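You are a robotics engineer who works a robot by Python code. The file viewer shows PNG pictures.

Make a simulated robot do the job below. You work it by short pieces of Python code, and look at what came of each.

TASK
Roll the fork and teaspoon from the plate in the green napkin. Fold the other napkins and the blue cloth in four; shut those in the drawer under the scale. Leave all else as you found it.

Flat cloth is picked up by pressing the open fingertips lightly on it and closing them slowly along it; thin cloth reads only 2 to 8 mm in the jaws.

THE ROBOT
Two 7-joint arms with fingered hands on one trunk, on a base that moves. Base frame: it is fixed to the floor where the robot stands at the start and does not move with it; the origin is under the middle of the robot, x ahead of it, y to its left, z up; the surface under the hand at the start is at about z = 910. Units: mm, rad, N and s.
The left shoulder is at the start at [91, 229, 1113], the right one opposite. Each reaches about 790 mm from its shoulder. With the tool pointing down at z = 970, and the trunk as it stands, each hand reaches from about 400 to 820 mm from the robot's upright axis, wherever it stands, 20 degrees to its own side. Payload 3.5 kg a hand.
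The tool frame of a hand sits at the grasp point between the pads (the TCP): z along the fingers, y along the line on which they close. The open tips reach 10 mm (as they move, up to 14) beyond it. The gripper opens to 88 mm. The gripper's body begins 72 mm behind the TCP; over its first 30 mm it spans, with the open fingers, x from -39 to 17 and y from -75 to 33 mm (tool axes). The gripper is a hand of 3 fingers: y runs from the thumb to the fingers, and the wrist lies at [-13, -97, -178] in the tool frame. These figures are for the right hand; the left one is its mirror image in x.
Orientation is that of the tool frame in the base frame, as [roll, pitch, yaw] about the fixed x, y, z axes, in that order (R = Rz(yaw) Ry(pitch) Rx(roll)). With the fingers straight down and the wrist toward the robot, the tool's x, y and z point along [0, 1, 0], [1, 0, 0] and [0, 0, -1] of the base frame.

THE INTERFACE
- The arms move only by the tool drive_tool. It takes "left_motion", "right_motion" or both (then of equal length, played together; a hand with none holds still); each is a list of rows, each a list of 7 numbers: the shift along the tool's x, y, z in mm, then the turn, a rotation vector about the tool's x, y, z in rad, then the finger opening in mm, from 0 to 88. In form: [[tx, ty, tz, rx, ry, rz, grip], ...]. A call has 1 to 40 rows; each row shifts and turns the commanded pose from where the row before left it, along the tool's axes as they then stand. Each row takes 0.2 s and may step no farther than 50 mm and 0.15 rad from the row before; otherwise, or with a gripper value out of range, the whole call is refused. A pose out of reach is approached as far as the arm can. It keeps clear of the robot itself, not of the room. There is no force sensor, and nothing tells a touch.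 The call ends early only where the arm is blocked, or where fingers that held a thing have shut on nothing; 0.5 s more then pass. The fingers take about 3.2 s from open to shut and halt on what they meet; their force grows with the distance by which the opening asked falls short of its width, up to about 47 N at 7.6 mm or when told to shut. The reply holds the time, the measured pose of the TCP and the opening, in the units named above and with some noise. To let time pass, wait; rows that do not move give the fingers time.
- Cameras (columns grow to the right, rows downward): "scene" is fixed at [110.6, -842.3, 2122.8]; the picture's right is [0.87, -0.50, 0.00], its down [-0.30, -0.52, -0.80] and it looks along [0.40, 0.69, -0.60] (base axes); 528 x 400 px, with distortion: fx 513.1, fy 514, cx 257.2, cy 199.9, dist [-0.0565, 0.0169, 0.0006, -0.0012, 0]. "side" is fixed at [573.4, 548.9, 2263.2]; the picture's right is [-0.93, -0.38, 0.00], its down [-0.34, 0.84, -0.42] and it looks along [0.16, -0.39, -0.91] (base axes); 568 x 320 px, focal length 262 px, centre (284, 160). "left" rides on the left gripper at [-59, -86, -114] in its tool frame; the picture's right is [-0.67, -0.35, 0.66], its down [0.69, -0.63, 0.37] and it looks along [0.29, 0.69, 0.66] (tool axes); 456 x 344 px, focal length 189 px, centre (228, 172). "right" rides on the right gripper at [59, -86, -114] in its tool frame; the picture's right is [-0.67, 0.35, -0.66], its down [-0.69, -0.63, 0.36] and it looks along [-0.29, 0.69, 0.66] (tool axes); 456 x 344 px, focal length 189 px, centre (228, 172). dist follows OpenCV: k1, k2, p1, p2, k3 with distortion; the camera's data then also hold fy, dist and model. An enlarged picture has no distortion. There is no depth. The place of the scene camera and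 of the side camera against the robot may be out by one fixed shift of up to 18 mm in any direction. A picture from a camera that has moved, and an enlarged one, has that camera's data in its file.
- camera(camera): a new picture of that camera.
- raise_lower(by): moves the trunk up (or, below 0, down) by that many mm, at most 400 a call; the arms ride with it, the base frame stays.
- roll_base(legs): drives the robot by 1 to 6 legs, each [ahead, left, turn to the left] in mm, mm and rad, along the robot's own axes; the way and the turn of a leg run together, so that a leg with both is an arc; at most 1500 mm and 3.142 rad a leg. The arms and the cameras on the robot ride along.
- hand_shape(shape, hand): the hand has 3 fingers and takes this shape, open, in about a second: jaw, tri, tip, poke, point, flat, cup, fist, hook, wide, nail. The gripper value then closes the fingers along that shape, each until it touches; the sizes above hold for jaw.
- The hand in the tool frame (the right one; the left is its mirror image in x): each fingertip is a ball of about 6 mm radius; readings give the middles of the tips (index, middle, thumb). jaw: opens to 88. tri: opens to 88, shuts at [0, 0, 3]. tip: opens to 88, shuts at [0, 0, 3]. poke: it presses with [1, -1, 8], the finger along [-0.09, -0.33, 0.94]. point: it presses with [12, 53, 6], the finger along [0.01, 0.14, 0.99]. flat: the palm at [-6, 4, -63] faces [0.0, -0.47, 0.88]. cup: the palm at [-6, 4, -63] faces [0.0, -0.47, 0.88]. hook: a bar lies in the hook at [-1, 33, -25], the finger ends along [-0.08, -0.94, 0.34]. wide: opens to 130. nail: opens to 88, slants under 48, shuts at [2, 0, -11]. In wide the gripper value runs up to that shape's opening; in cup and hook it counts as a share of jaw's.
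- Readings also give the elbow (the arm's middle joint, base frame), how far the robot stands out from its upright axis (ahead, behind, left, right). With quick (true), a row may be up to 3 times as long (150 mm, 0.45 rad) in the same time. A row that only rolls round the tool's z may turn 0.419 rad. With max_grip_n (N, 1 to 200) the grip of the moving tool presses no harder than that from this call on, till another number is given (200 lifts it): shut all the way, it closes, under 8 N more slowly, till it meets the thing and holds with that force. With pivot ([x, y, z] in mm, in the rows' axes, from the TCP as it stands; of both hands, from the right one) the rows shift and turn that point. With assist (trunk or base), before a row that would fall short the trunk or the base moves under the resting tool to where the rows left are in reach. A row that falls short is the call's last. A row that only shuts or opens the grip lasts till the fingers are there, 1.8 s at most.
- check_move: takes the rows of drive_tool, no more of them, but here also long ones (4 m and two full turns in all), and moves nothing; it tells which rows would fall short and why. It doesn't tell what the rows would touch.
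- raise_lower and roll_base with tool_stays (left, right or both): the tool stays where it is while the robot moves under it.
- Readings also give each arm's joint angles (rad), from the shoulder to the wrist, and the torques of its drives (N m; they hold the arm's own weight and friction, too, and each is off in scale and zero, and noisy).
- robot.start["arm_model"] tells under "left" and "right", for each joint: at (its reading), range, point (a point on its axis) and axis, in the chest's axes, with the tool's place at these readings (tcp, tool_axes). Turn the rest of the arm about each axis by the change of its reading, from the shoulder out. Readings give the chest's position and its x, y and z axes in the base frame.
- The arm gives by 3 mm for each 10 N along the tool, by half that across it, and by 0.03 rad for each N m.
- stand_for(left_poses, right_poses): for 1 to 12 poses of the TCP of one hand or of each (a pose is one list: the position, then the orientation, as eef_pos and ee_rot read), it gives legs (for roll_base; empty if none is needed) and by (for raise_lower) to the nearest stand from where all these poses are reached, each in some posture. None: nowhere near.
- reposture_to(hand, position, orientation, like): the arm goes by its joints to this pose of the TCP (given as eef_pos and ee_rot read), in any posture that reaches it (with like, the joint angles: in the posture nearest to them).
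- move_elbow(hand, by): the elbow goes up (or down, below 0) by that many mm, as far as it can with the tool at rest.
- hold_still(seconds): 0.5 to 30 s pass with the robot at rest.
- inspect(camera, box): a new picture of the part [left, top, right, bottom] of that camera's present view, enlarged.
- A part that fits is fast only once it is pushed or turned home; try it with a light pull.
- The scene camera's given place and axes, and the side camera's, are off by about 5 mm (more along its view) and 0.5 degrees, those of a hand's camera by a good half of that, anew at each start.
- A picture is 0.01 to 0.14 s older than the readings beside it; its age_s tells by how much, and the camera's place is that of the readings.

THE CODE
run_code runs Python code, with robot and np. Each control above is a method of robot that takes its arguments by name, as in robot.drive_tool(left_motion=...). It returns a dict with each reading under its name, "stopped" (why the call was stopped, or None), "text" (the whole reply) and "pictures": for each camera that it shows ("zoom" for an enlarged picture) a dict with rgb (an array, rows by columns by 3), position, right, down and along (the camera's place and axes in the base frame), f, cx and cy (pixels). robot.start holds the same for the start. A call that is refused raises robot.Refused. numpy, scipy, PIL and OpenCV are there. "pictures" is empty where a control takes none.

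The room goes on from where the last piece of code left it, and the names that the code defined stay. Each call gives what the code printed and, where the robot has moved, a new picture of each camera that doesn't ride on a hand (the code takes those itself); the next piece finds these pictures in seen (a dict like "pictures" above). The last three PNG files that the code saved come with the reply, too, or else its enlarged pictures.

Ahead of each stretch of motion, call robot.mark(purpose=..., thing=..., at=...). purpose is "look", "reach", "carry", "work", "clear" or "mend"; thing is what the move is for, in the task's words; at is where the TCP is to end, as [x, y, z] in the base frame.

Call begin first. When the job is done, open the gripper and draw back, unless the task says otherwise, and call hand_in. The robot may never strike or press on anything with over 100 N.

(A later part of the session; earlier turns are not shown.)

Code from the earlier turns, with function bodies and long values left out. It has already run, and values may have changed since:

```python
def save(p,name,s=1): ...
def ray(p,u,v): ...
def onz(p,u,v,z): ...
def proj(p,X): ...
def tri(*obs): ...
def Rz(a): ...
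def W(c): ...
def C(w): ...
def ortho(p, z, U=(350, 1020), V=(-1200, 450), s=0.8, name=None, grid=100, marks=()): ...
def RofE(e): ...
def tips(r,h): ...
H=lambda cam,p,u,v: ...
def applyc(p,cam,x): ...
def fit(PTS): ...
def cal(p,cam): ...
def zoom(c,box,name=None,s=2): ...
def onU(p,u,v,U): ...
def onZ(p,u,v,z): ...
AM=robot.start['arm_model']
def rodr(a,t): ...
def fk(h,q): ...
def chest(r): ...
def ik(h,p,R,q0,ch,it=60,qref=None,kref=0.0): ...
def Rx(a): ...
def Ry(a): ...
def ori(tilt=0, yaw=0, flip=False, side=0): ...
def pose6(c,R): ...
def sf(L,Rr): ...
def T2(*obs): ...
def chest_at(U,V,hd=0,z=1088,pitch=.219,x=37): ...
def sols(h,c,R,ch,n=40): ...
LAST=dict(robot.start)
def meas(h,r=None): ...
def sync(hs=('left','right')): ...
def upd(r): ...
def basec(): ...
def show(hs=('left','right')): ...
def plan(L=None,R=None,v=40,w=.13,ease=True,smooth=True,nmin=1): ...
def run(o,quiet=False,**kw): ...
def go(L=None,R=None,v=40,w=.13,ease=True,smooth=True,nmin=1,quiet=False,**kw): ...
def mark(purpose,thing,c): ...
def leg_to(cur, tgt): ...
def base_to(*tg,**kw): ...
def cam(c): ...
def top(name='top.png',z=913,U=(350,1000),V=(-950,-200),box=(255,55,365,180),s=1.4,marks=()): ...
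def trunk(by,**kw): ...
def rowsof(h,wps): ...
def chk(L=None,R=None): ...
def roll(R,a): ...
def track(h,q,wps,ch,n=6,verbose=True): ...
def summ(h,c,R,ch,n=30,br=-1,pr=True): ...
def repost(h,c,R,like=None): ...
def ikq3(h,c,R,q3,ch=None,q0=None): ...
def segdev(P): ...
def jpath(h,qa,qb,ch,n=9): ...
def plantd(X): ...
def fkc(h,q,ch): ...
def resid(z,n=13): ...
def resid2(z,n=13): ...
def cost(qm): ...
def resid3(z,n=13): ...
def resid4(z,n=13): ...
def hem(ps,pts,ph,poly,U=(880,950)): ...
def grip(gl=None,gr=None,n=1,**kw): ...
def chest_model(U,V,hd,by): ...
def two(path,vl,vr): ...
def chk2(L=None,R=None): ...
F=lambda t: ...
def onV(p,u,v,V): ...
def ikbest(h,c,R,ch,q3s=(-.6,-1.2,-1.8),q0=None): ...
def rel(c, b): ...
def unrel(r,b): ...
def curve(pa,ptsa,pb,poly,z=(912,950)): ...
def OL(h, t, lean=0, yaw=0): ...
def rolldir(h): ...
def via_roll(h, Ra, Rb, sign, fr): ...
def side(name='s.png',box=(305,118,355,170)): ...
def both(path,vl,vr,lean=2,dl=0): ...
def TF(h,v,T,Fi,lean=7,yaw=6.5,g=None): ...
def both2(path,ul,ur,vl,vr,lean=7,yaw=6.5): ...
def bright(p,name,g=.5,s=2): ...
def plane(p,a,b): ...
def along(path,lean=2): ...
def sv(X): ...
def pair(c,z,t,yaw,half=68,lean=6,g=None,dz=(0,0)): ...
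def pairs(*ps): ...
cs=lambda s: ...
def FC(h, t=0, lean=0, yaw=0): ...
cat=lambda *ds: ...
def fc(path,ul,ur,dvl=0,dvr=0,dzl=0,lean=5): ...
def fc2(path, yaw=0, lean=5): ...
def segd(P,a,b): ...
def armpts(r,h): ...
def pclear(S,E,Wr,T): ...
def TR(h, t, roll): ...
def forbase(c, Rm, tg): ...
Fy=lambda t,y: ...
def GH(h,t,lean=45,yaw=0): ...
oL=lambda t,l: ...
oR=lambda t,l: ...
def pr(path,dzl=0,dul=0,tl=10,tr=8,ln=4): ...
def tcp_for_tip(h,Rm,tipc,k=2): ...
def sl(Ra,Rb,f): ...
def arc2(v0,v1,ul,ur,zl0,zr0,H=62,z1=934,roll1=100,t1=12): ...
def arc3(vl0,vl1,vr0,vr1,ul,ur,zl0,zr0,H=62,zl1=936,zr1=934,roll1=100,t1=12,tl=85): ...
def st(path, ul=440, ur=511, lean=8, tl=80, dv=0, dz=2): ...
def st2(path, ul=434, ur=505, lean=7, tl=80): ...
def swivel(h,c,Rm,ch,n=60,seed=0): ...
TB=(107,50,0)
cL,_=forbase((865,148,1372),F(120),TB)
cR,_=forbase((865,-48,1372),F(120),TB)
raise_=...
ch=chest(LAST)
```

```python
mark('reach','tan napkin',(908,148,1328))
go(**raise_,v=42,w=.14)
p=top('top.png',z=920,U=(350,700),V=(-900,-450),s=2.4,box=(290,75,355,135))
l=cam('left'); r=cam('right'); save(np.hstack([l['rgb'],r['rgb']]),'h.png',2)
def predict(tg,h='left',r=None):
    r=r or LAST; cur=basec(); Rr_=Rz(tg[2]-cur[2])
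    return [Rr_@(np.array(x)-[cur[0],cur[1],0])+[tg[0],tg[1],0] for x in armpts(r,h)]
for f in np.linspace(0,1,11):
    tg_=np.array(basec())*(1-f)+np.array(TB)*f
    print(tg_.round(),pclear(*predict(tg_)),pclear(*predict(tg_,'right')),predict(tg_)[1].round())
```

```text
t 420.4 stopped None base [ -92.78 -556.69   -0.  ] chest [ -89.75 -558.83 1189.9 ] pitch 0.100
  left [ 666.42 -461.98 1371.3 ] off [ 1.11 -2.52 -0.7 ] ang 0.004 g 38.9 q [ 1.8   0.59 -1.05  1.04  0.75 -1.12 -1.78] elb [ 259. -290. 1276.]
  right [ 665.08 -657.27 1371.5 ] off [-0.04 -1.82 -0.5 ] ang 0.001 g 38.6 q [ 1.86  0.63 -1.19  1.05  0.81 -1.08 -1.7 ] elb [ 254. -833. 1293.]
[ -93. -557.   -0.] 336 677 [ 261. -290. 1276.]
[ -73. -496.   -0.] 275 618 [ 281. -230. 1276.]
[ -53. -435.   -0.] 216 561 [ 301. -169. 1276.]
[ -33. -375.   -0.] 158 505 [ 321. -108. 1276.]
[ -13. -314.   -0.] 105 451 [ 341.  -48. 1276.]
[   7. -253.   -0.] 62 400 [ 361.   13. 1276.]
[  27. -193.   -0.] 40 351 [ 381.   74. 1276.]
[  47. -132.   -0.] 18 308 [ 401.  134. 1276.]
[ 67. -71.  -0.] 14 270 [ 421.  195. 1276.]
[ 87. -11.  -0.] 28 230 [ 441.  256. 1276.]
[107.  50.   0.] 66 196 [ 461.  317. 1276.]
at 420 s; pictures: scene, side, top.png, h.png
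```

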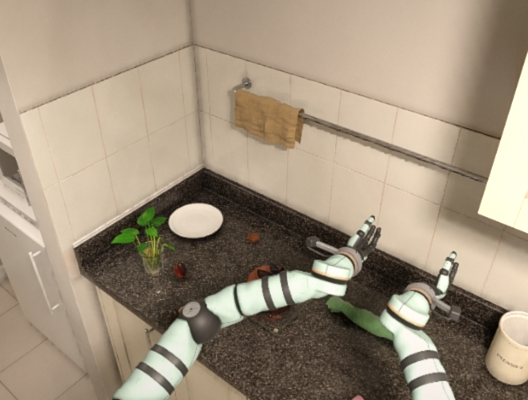

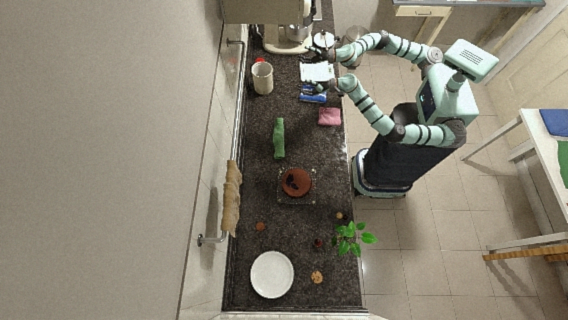

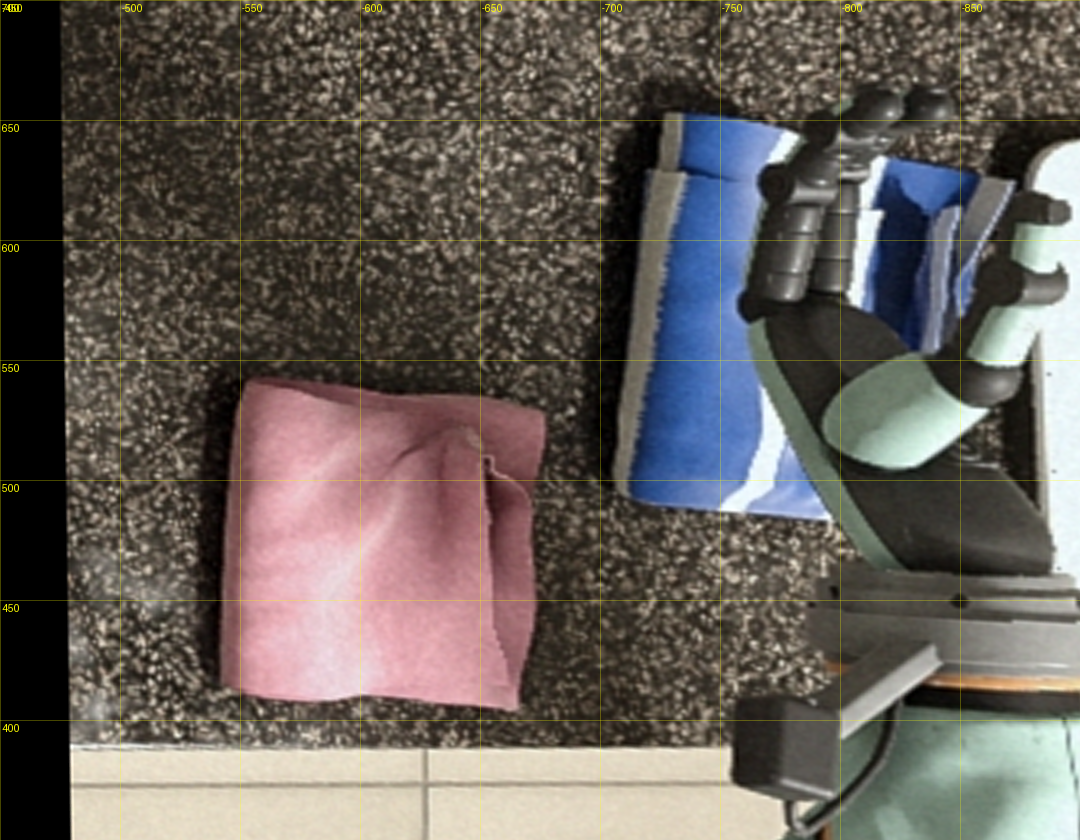

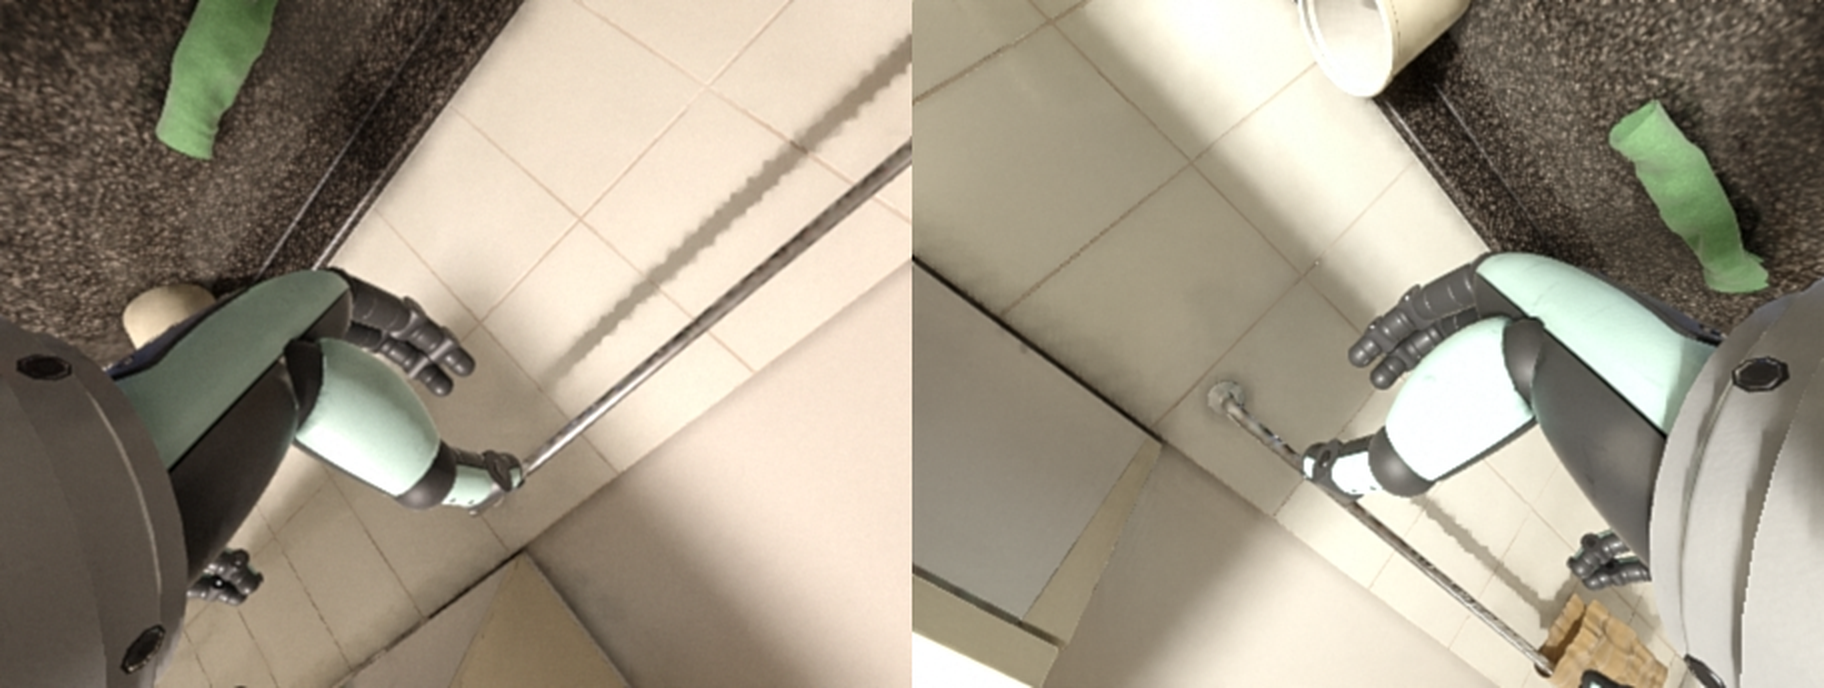

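```python
upd(robot.move_elbow(hand='left',by=35)); sync(); show()
def pathclear(pts):
    out=[]
    for a_,b_ in zip(pts[:-1],pts[1:]):
        for f in np.linspace(0,1,12):
            tg_=np.array(a_)*(1-f)+np.array(b_)*f; out.append((pclear(*predict(tg_)),pclear(*predict(tg_,'right'))))
    return np.min(out,0)
print(pathclear([basec(),TB]),pathclear([basec(),(0,0,0),TB]), [x.round() for x in predict(TB)])
```

```text
t 421.4 stopped None base [ -92.78 -556.69   -0.  ] chest [ -89.65 -558.86 1189.3 ] pitch 0.100
  left [ 666.31 -462.26 1371.7 ] off [0. 0. 0.] ang 0.000 g 38.9 q [ 1.93  0.65 -1.35  1.04  0.87 -1.02 -1.64] elb [ 249. -287. 1311.]
  right [ 665.1  -657.49 1371.3 ] off [0. 0. 0.] ang 0.000 g 38.6 q [ 1.87  0.63 -1.21  1.05  0.82 -1.08 -1.69] elb [ 254. -833. 1294.]
[ 41 197] [ 57 195] [array([ 167.,  279., 1210.]), array([ 450.,  319., 1310.]), array([ 659.,  131., 1369.]), array([ 866.,  145., 1372.])]
at 421 s; pictures: scene, side
```

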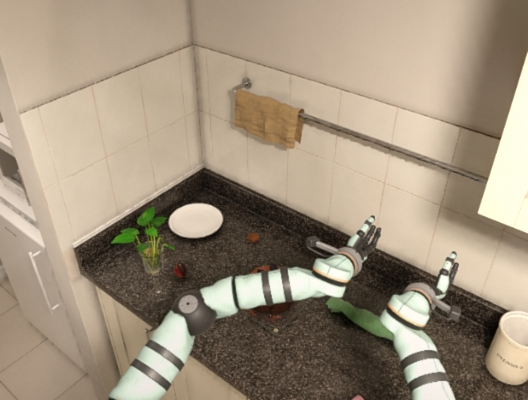

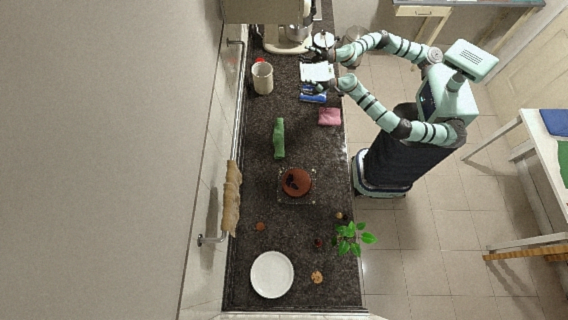

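```python
base_to((104,50,0))
print(pclear(*armpts(LAST,'left')))
ps=zoom('scene',(215,75,325,175),'s.png')
l=cam('left'); r=cam('right'); save(np.hstack([l['rgb'],r['rgb']]),'h.png',2)
```

```text
t 425.5 stopped None base [102.49  50.4    0.  ] chest [ 106.54   52.27 1189.3 ] pitch 0.101
  left [ 862.53  150.05 1370.6 ] off [0. 0. 0.] ang 0.000 g 38.9 q [ 1.93  0.65 -1.35  1.04  0.87 -1.02 -1.64] elb [ 445.  325. 1310.]
  right [ 861.03  -45.07 1371.2 ] off [0. 0. 0.] ang 0.000 g 38.6 q [ 1.87  0.63 -1.21  1.05  0.82 -1.08 -1.69] elb [ 450. -223. 1294.]
81
at 426 s; pictures: scene, side, s.png, h.png
```

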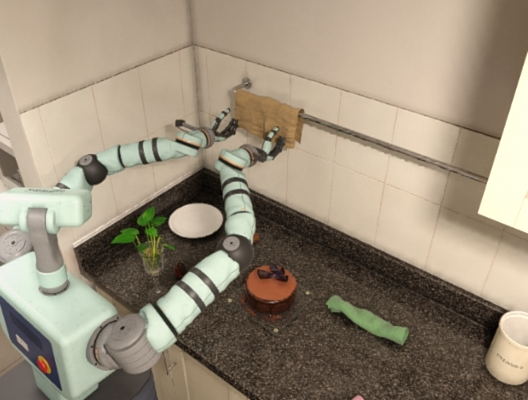

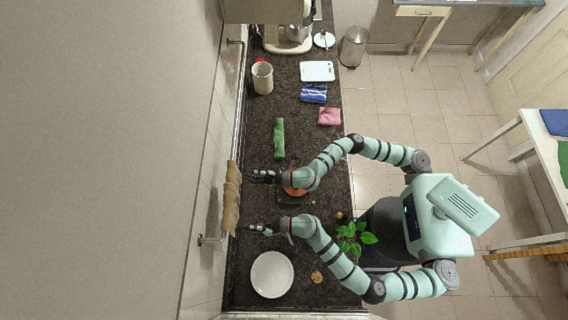

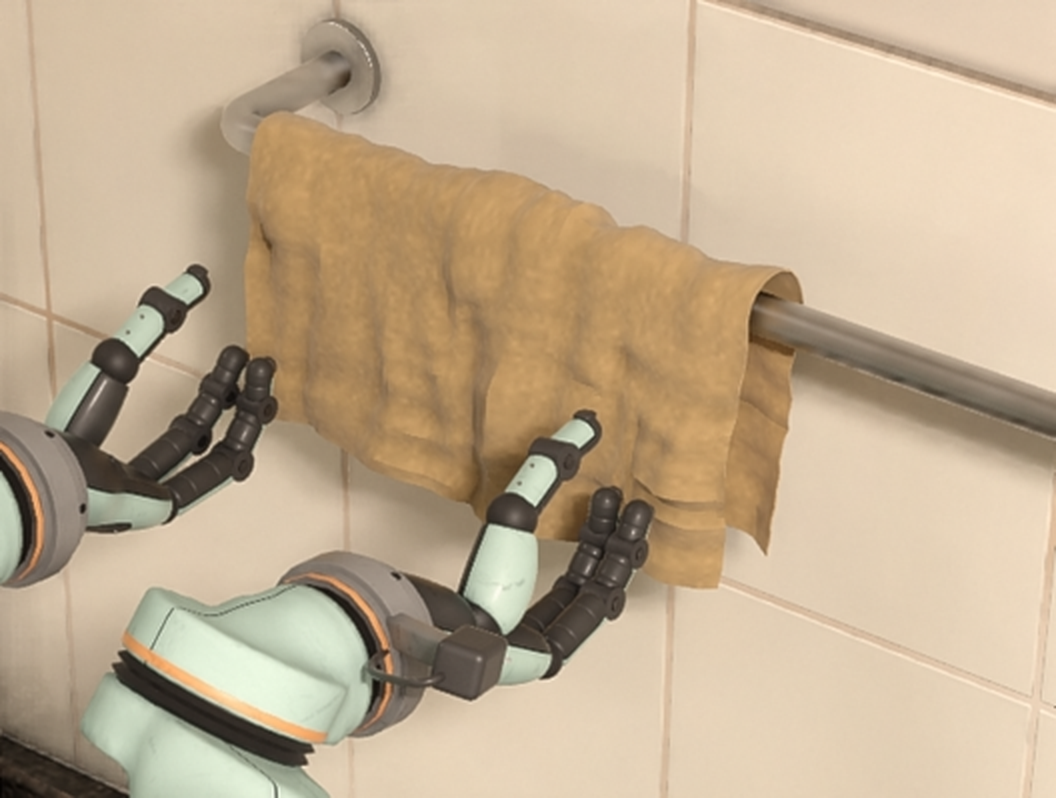

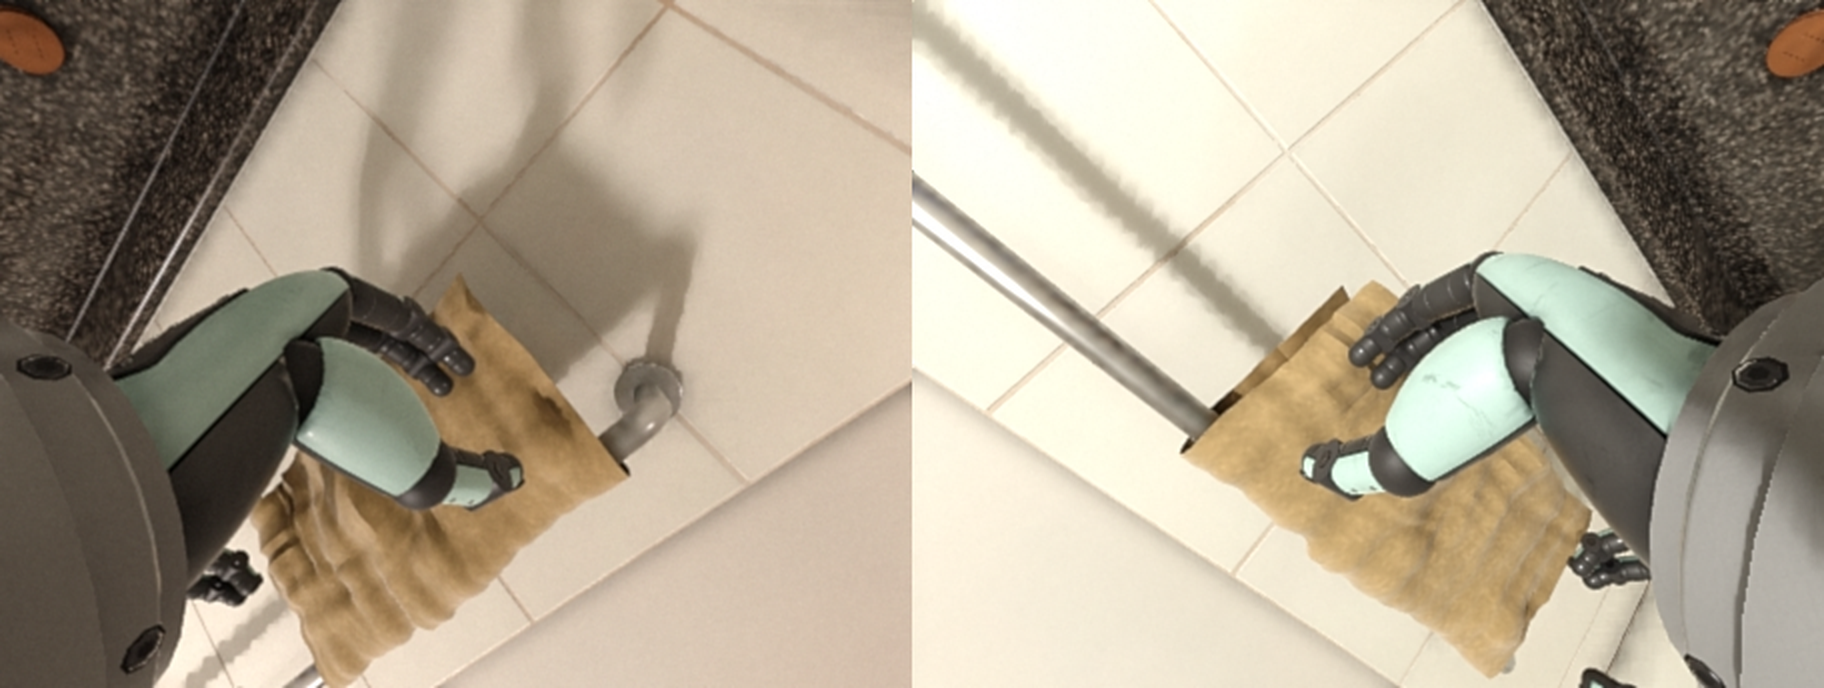

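```python
p0=zoom('scene',(220,75,320,160))
lz=zoom('left',(190,110,300,230)); rz=zoom('right',(160,110,270,230)); save(np.hstack([lz['rgb'],rz['rgb']]),'h.png',2)
print('L',T2((l,460,273),(p0,203,484)),'R',T2((r,1372-912,280),(p0,751,691)),'Rback',T2((r,1342-912,286),(p0,809,652)))
```

```text
L (array([ 806.64,  158.1 , 1391.98]), [70.7, 70.7]) R (array([ 694.73, -213.39, 1449.04]), [14.1, 14.1]) Rback (array([ 688.32, -230.68, 1457.59]), [25.7, 25.7])
at 426 s; pictures: h.png
```

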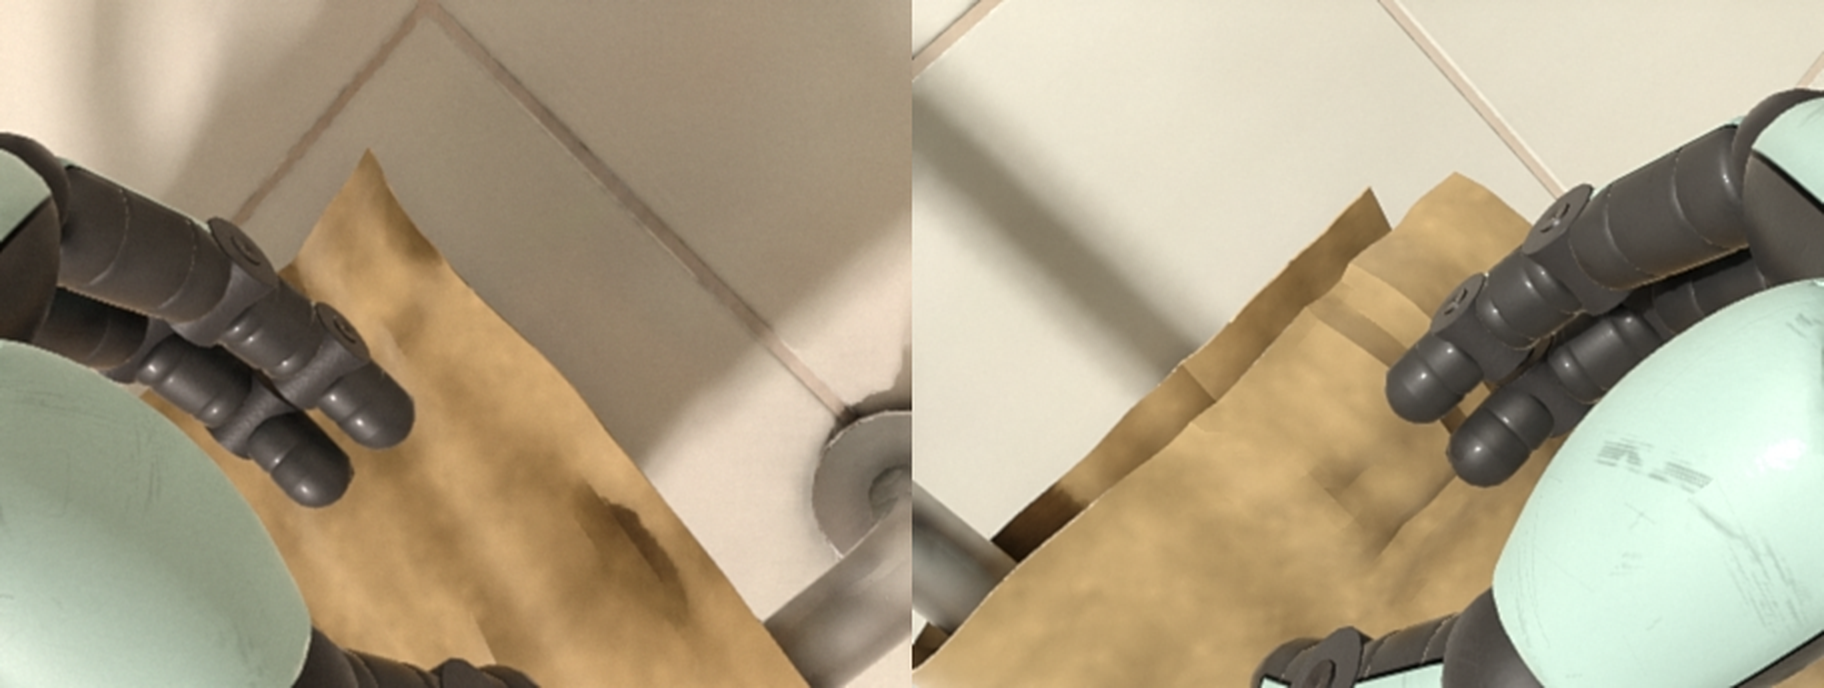

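```python
print('L',T2((lz,368,149),(p0,203,484)),'R',T2((rz,1455-912,172),(p0,751,691)),'Rback',T2((rz,1369-912,187),(p0,809,652)))
sd=zoom('side',(205,150,285,250),'s.png')
print(C(tips(LAST,'left')),C(tips(LAST,'right')))
print('check tips',T2((lz,368,408),(ps,232,359)),T2((rz,1423-912,387),(ps,637,514)))
```

```text
L (array([ 915.51,  174.92, 1300.42]), [0.8, 0.8]) R (array([ 913.58,  -64.47, 1305.74]), [0.0, 0.0]) Rback (array([ 935.92,  -71.48, 1312.65]), [0.1, 0.1])
[[ 879.71  154.93 1349.56]
 [ 878.82  140.73 1349.87]
 [ 852.48  149.66 1393.89]] [[ 877.46  -50.2  1350.56]
 [ 876.87  -36.1  1349.97]
 [ 850.49  -44.75 1394.44]]
check tips (array([ 879.92,  152.55, 1346.66]), [0.4, 0.4]) (array([ 876.46,  -52.35, 1350.35]), [0.5, 0.5])
at 426 s; pictures: s.png
```

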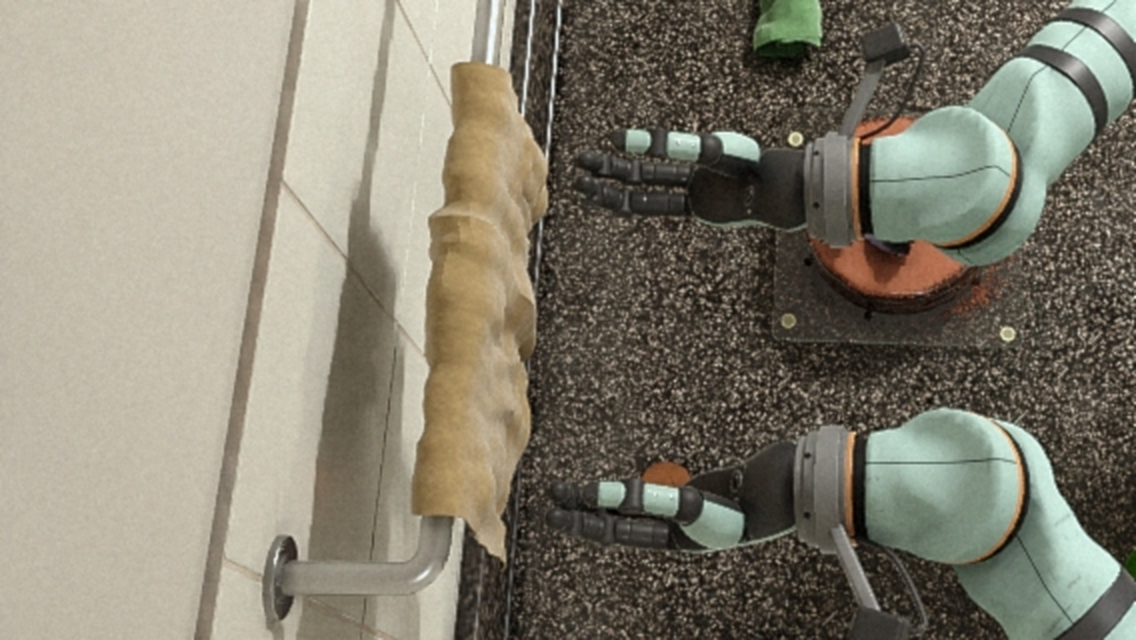

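```python
vl,vr=153,-43; hl,hr=1302,1306
Rt=F(131)
pre=dict(L=[((872,vl,1330),F(126),40),((888,vl,hl-16),Rt,40)],R=[((872,vr,1332),F(126),40),((888,vr,hr-16),Rt,40)])
gr_=dict(L=[((905,vl,hl-5),Rt),((906,vl,hl+21),Rt)],R=[((904,vr,hr-5),Rt),((905,vr,hr+21),Rt)])
off=dict(L=[((845,vl,1355),F(122)),((745,vl,1400),F(104))],R=[((845,vr,1357),F(122)),((745,vr,1400),F(104))])
q_=LAST['left_joint angles']; ch=chest(LAST)
for wp in pre['L']+gr_['L']+off['L']:
    q_,_,_=track('left',q_,[wp],ch); x_,Rx_,P_,Ax_=fk('left',q_); P_=C(P_@ch[1].T+ch[0]); print('      clear',pclear(P_[1],P_[3],P_[5],np.array(wp[0],float)))
print(chk2(**cat(pre,gr_,off)))
```

```text
left [ 872  153 1330] [ 1.82  0.63 -1.37  1.06  0.57 -0.96 -1.43] err 0 0.00 elb [ 456.  328. 1276.] wr [ 671.  140. 1304.]
      clear 53
   left [ 888  153 1286] [ 1.73  0.56 -1.39  0.97  0.28 -0.89 -1.25] err 0 0.00 elb [ 463.  317. 1241.] wr [ 690.  140. 1242.]
      clear 36
   left [ 905  153 1297] [ 1.76  0.49 -1.41  0.8   0.28 -0.77 -1.3 ] err 0 0.00 elb [ 464.  294. 1245.] wr [ 707.  140. 1253.]
      clear 35
   left [ 906  153 1323] [ 1.81  0.48 -1.41  0.75  0.35 -0.74 -1.37] err 0 0.00 elb [ 463.  288. 1258.] wr [ 708.  140. 1279.]
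      clear 38
   left [ 845  153 1355] [ 1.88  0.71 -1.35  1.2   0.78 -1.08 -1.5 ] err 0 0.00 elb [ 446.  345. 1300.] wr [ 643.  140. 1343.]
      clear 69
   left [ 745  153 1400] [ 2.07  0.87 -1.27  1.46  1.46 -1.54 -1.56] err 0 0.00 elb [ 410.  375. 1362.] wr [ 549.  140. 1451.]
      clear 141
True
at 426 s; pictures: scene, side
```

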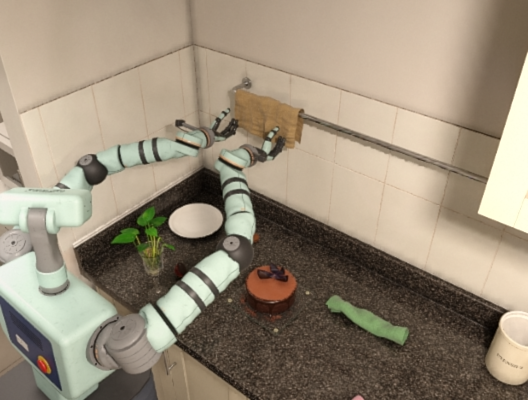

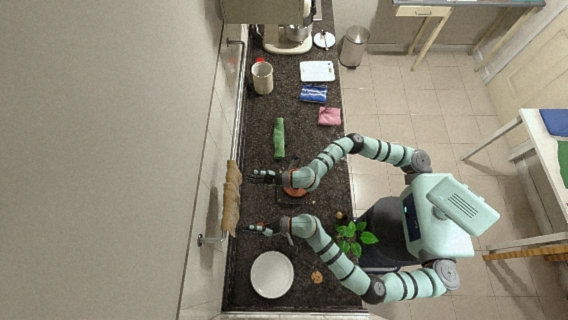

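```python
go(L=pre['L']+gr_['L'][:1],R=pre['R']+gr_['R'][:1],v=20)
print(pclear(*armpts(LAST,'left')))
ps=zoom('scene',(215,85,325,185),'s.png')
lz=zoom('left',(170,130,300,280)); rz=zoom('right',(156,130,286,280)); save(np.hstack([lz['rgb'],rz['rgb']]),'h.png',2)
```

```text
t 428.0 stopped None base [102.4   50.44   0.  ] chest [ 106.44   51.45 1189.3 ] pitch 0.101
  left [ 904.27  151.85 1298.5 ] off [-0.73 -1.15  1.5 ] ang 0.002 g 38.9 q [ 1.76  0.5  -1.39  0.83  0.29 -0.8  -1.31] elb [ 462.  299. 1247.]
  right [ 904.09  -44.31 1301.5 ] off [ 0.09 -1.31  0.5 ] ang 0.003 g 38.6 q [ 1.72  0.48 -1.27  0.82  0.25 -0.81 -1.39] elb [ 464. -192. 1237.]
35
at 428 s; pictures: scene, side, s.png, h.png
```

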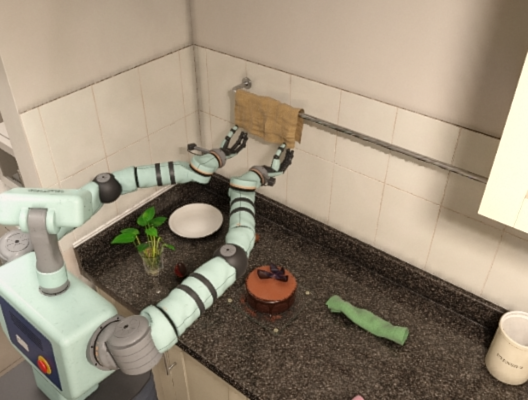

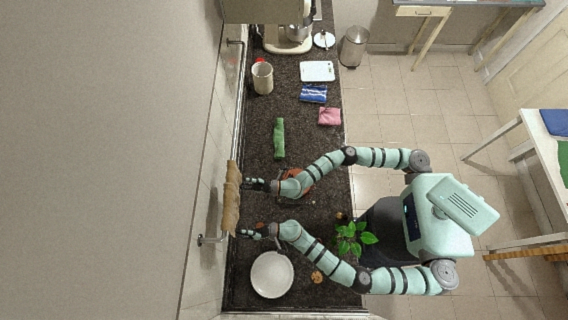

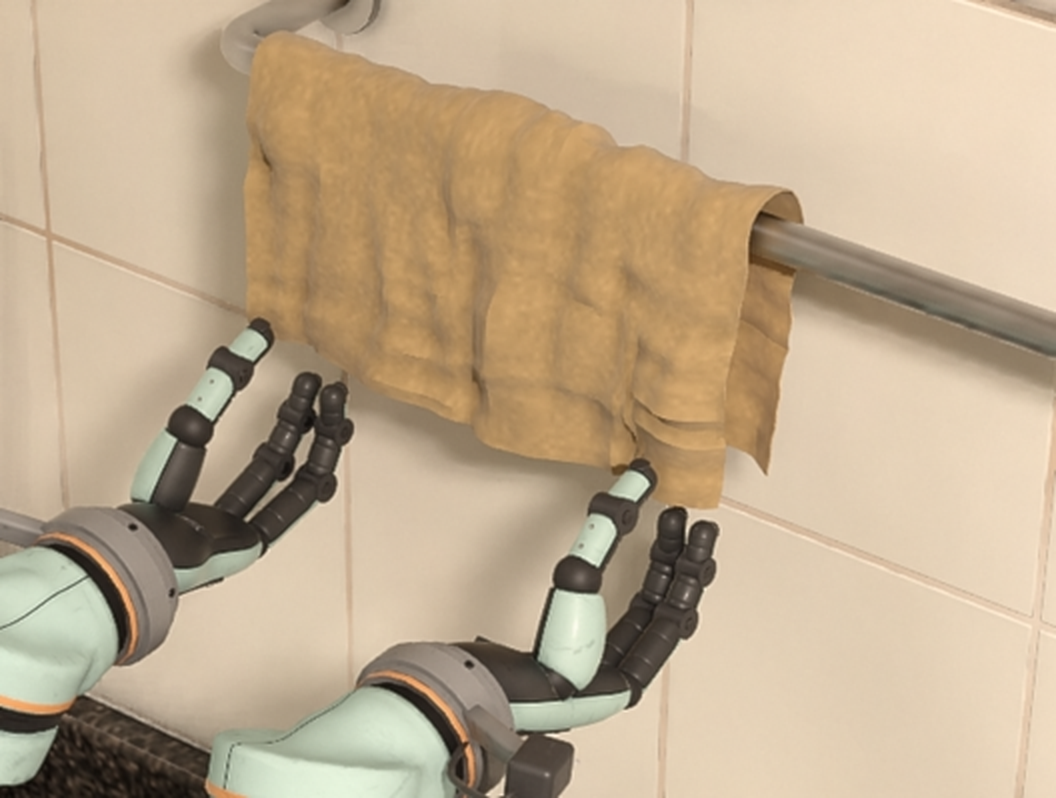

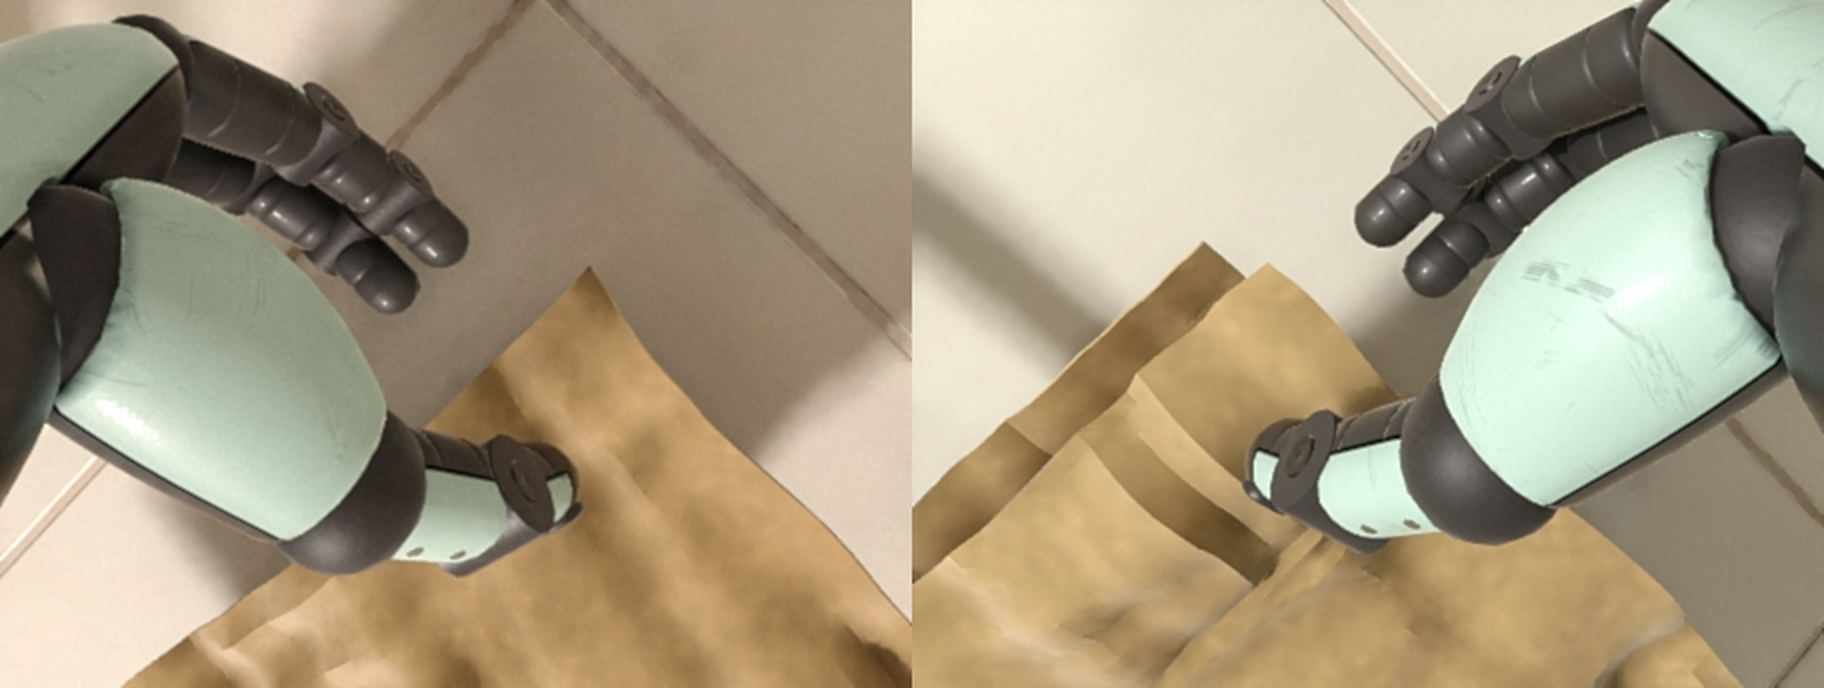

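```python
hem(p0,[(203,484),(225,488),(250,493),(272,499),(300,520)],lz,[(590,267),(497,362),(415,430)])
hem(p0,[(751,691),(725,690),(700,688),(672,682)],rz,[(1268-912,263),(1330-912,312),(1400-912,400)])
print(C(tips(LAST,'left')),C(tips(LAST,'right')))
```

```text
[ 911.  171. 1303.] 0.8
[ 912.  162. 1304.] 0.3
[ 914.  152. 1305.] 0.3
[ 916.  143. 1305.] 0.4
[ 913.  128. 1303.] 3.6
[ 916.  -63. 1304.] 0.4
[ 913.  -55. 1303.] 0.6
[ 908.  -48. 1303.] 0.7
[ 904.  -39. 1304.] 0.3
[[ 925.18  156.75 1281.17]
 [ 924.26  142.55 1281.29]
 [ 889.92  151.45 1319.42]] [[ 924.15  -49.42 1284.35]
 [ 923.71  -35.32 1283.71]
 [ 889.31  -44.02 1322.31]]
at 428 s; pictures: none, as the robot has not moved
```

```python
go(L=[((909,vl,1304),Rt),((909,vl,1324),Rt)],R=[((904,vr,1308),Rt),((904,vr,1325),Rt)],v=9,quiet=True)
ps=zoom('scene',(215,85,325,185),'s0.png')
grip(0,0,1,max_grip_n=9)
print(pclear(*armpts(LAST,'left')))
ps=zoom('scene',(215,85,325,185),'s.png')
lz=zoom('left',(170,130,300,280)); rz=zoom('right',(156,130,286,280)); save(np.hstack([lz['rgb'],rz['rgb']]),'h.png',2)
```

```text
t 432.4 stopped None base [102.4   50.44   0.  ] chest [ 106.53   51.42 1189.3 ] pitch 0.101
  left [ 908.69  152.19 1324.9 ] off [-0.31 -0.81  0.9 ] ang 0.001 g 0.0 q [ 1.81  0.48 -1.4   0.75  0.35 -0.74 -1.39] elb [ 460.  288. 1260.]
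  right [ 904.27  -43.85 1325.  ] off [ 0.27 -0.85  0.  ] ang 0.003 g 0.0 q [ 1.76  0.48 -1.27  0.79  0.31 -0.79 -1.45] elb [ 463. -187. 1250.]
38
at 434 s; pictures: scene, side, s0.png, s.png, h.png
```

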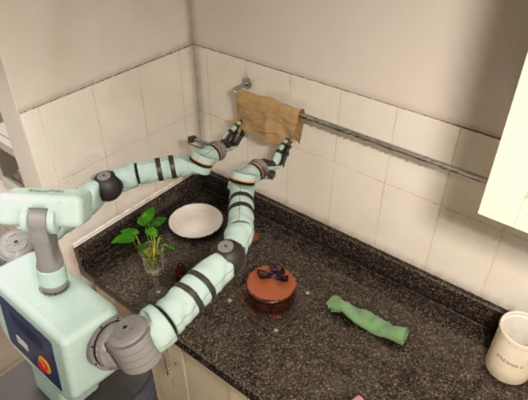

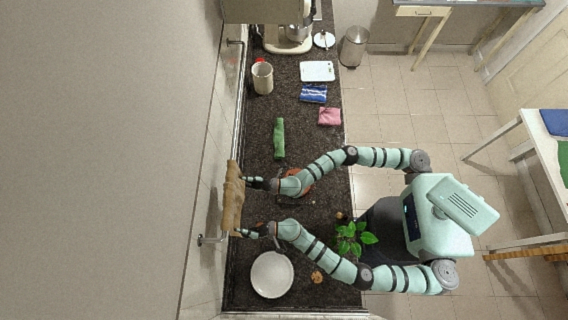

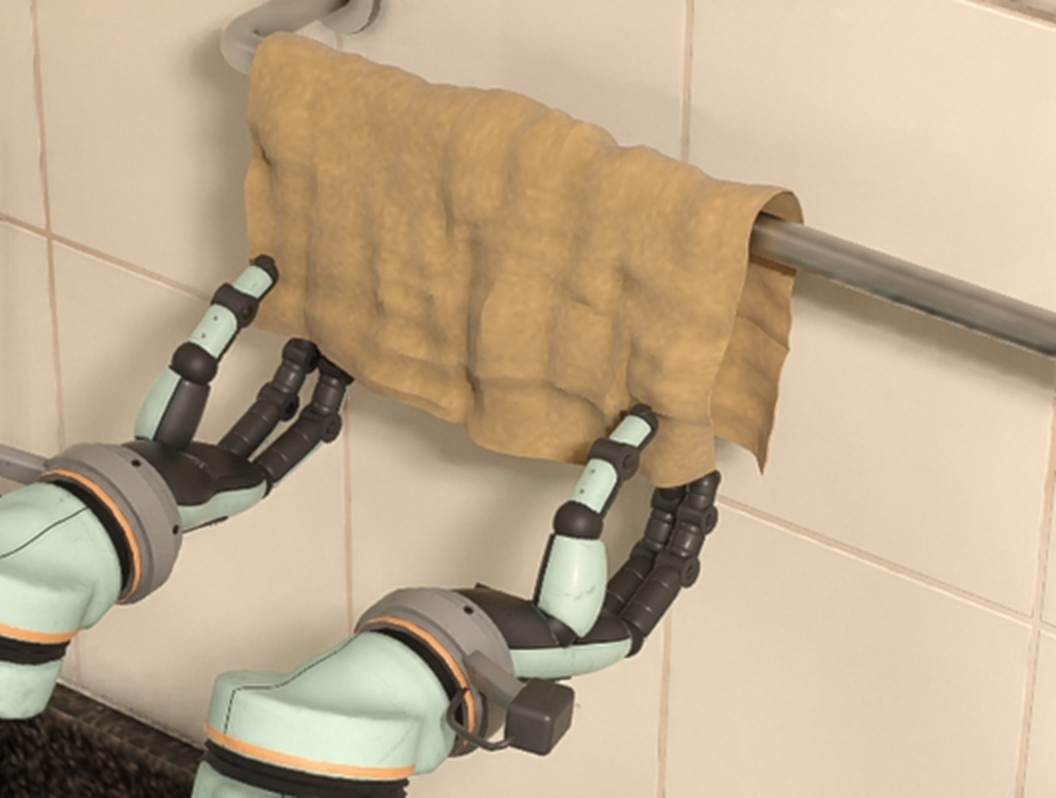

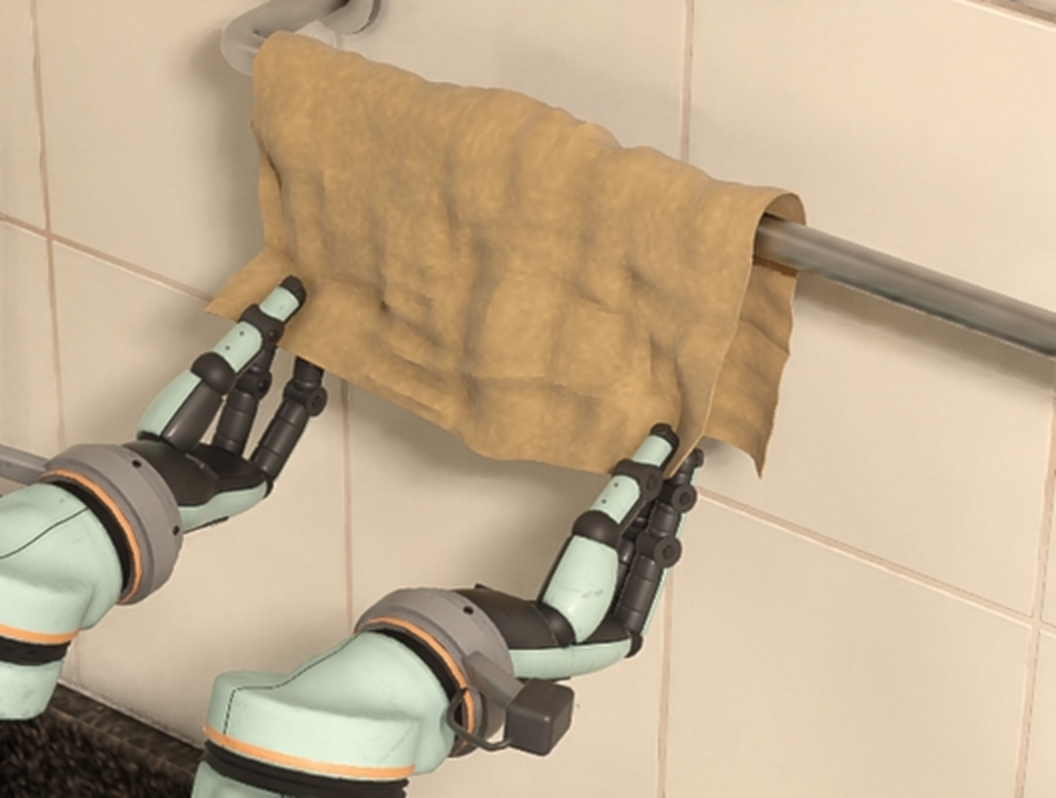

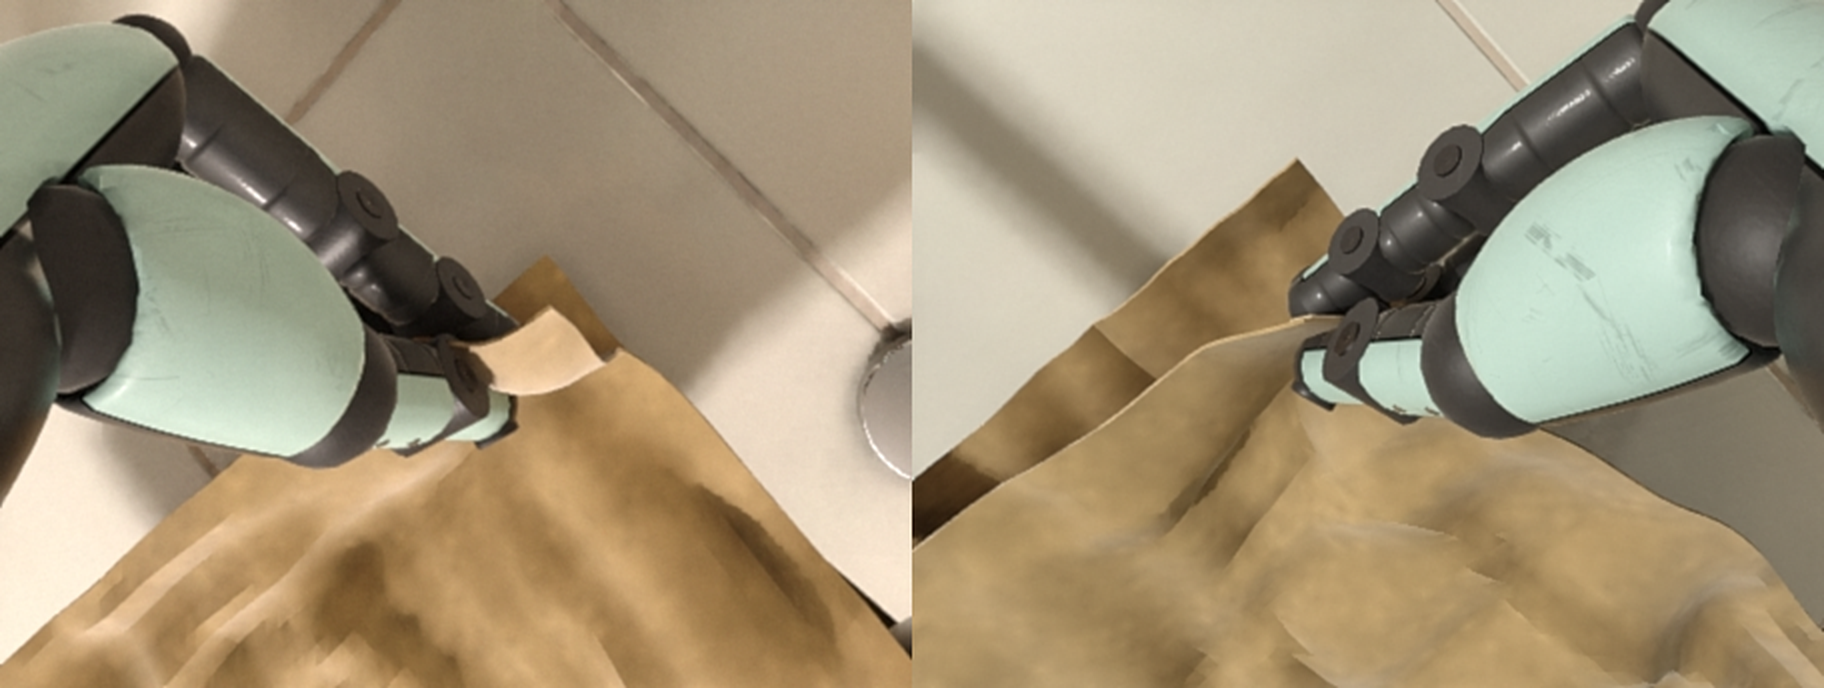

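```python
ps=zoom('scene',(270,128,300,153),'s.png')
rz=zoom('right',(190,175,250,235),'r.png'); print(C(tips(LAST,'right')),C(tips(LAST,'left')))
```

```text
[[ 907.1   -52.55 1326.27]
 [ 906.38  -34.66 1328.56]
 [ 902.19  -44.56 1331.81]] [[ 907.69  157.58 1327.88]
 [ 912.3   142.89 1325.77]
 [ 906.45  148.48 1333.42]]
at 434 s; pictures: s.png, r.png
```

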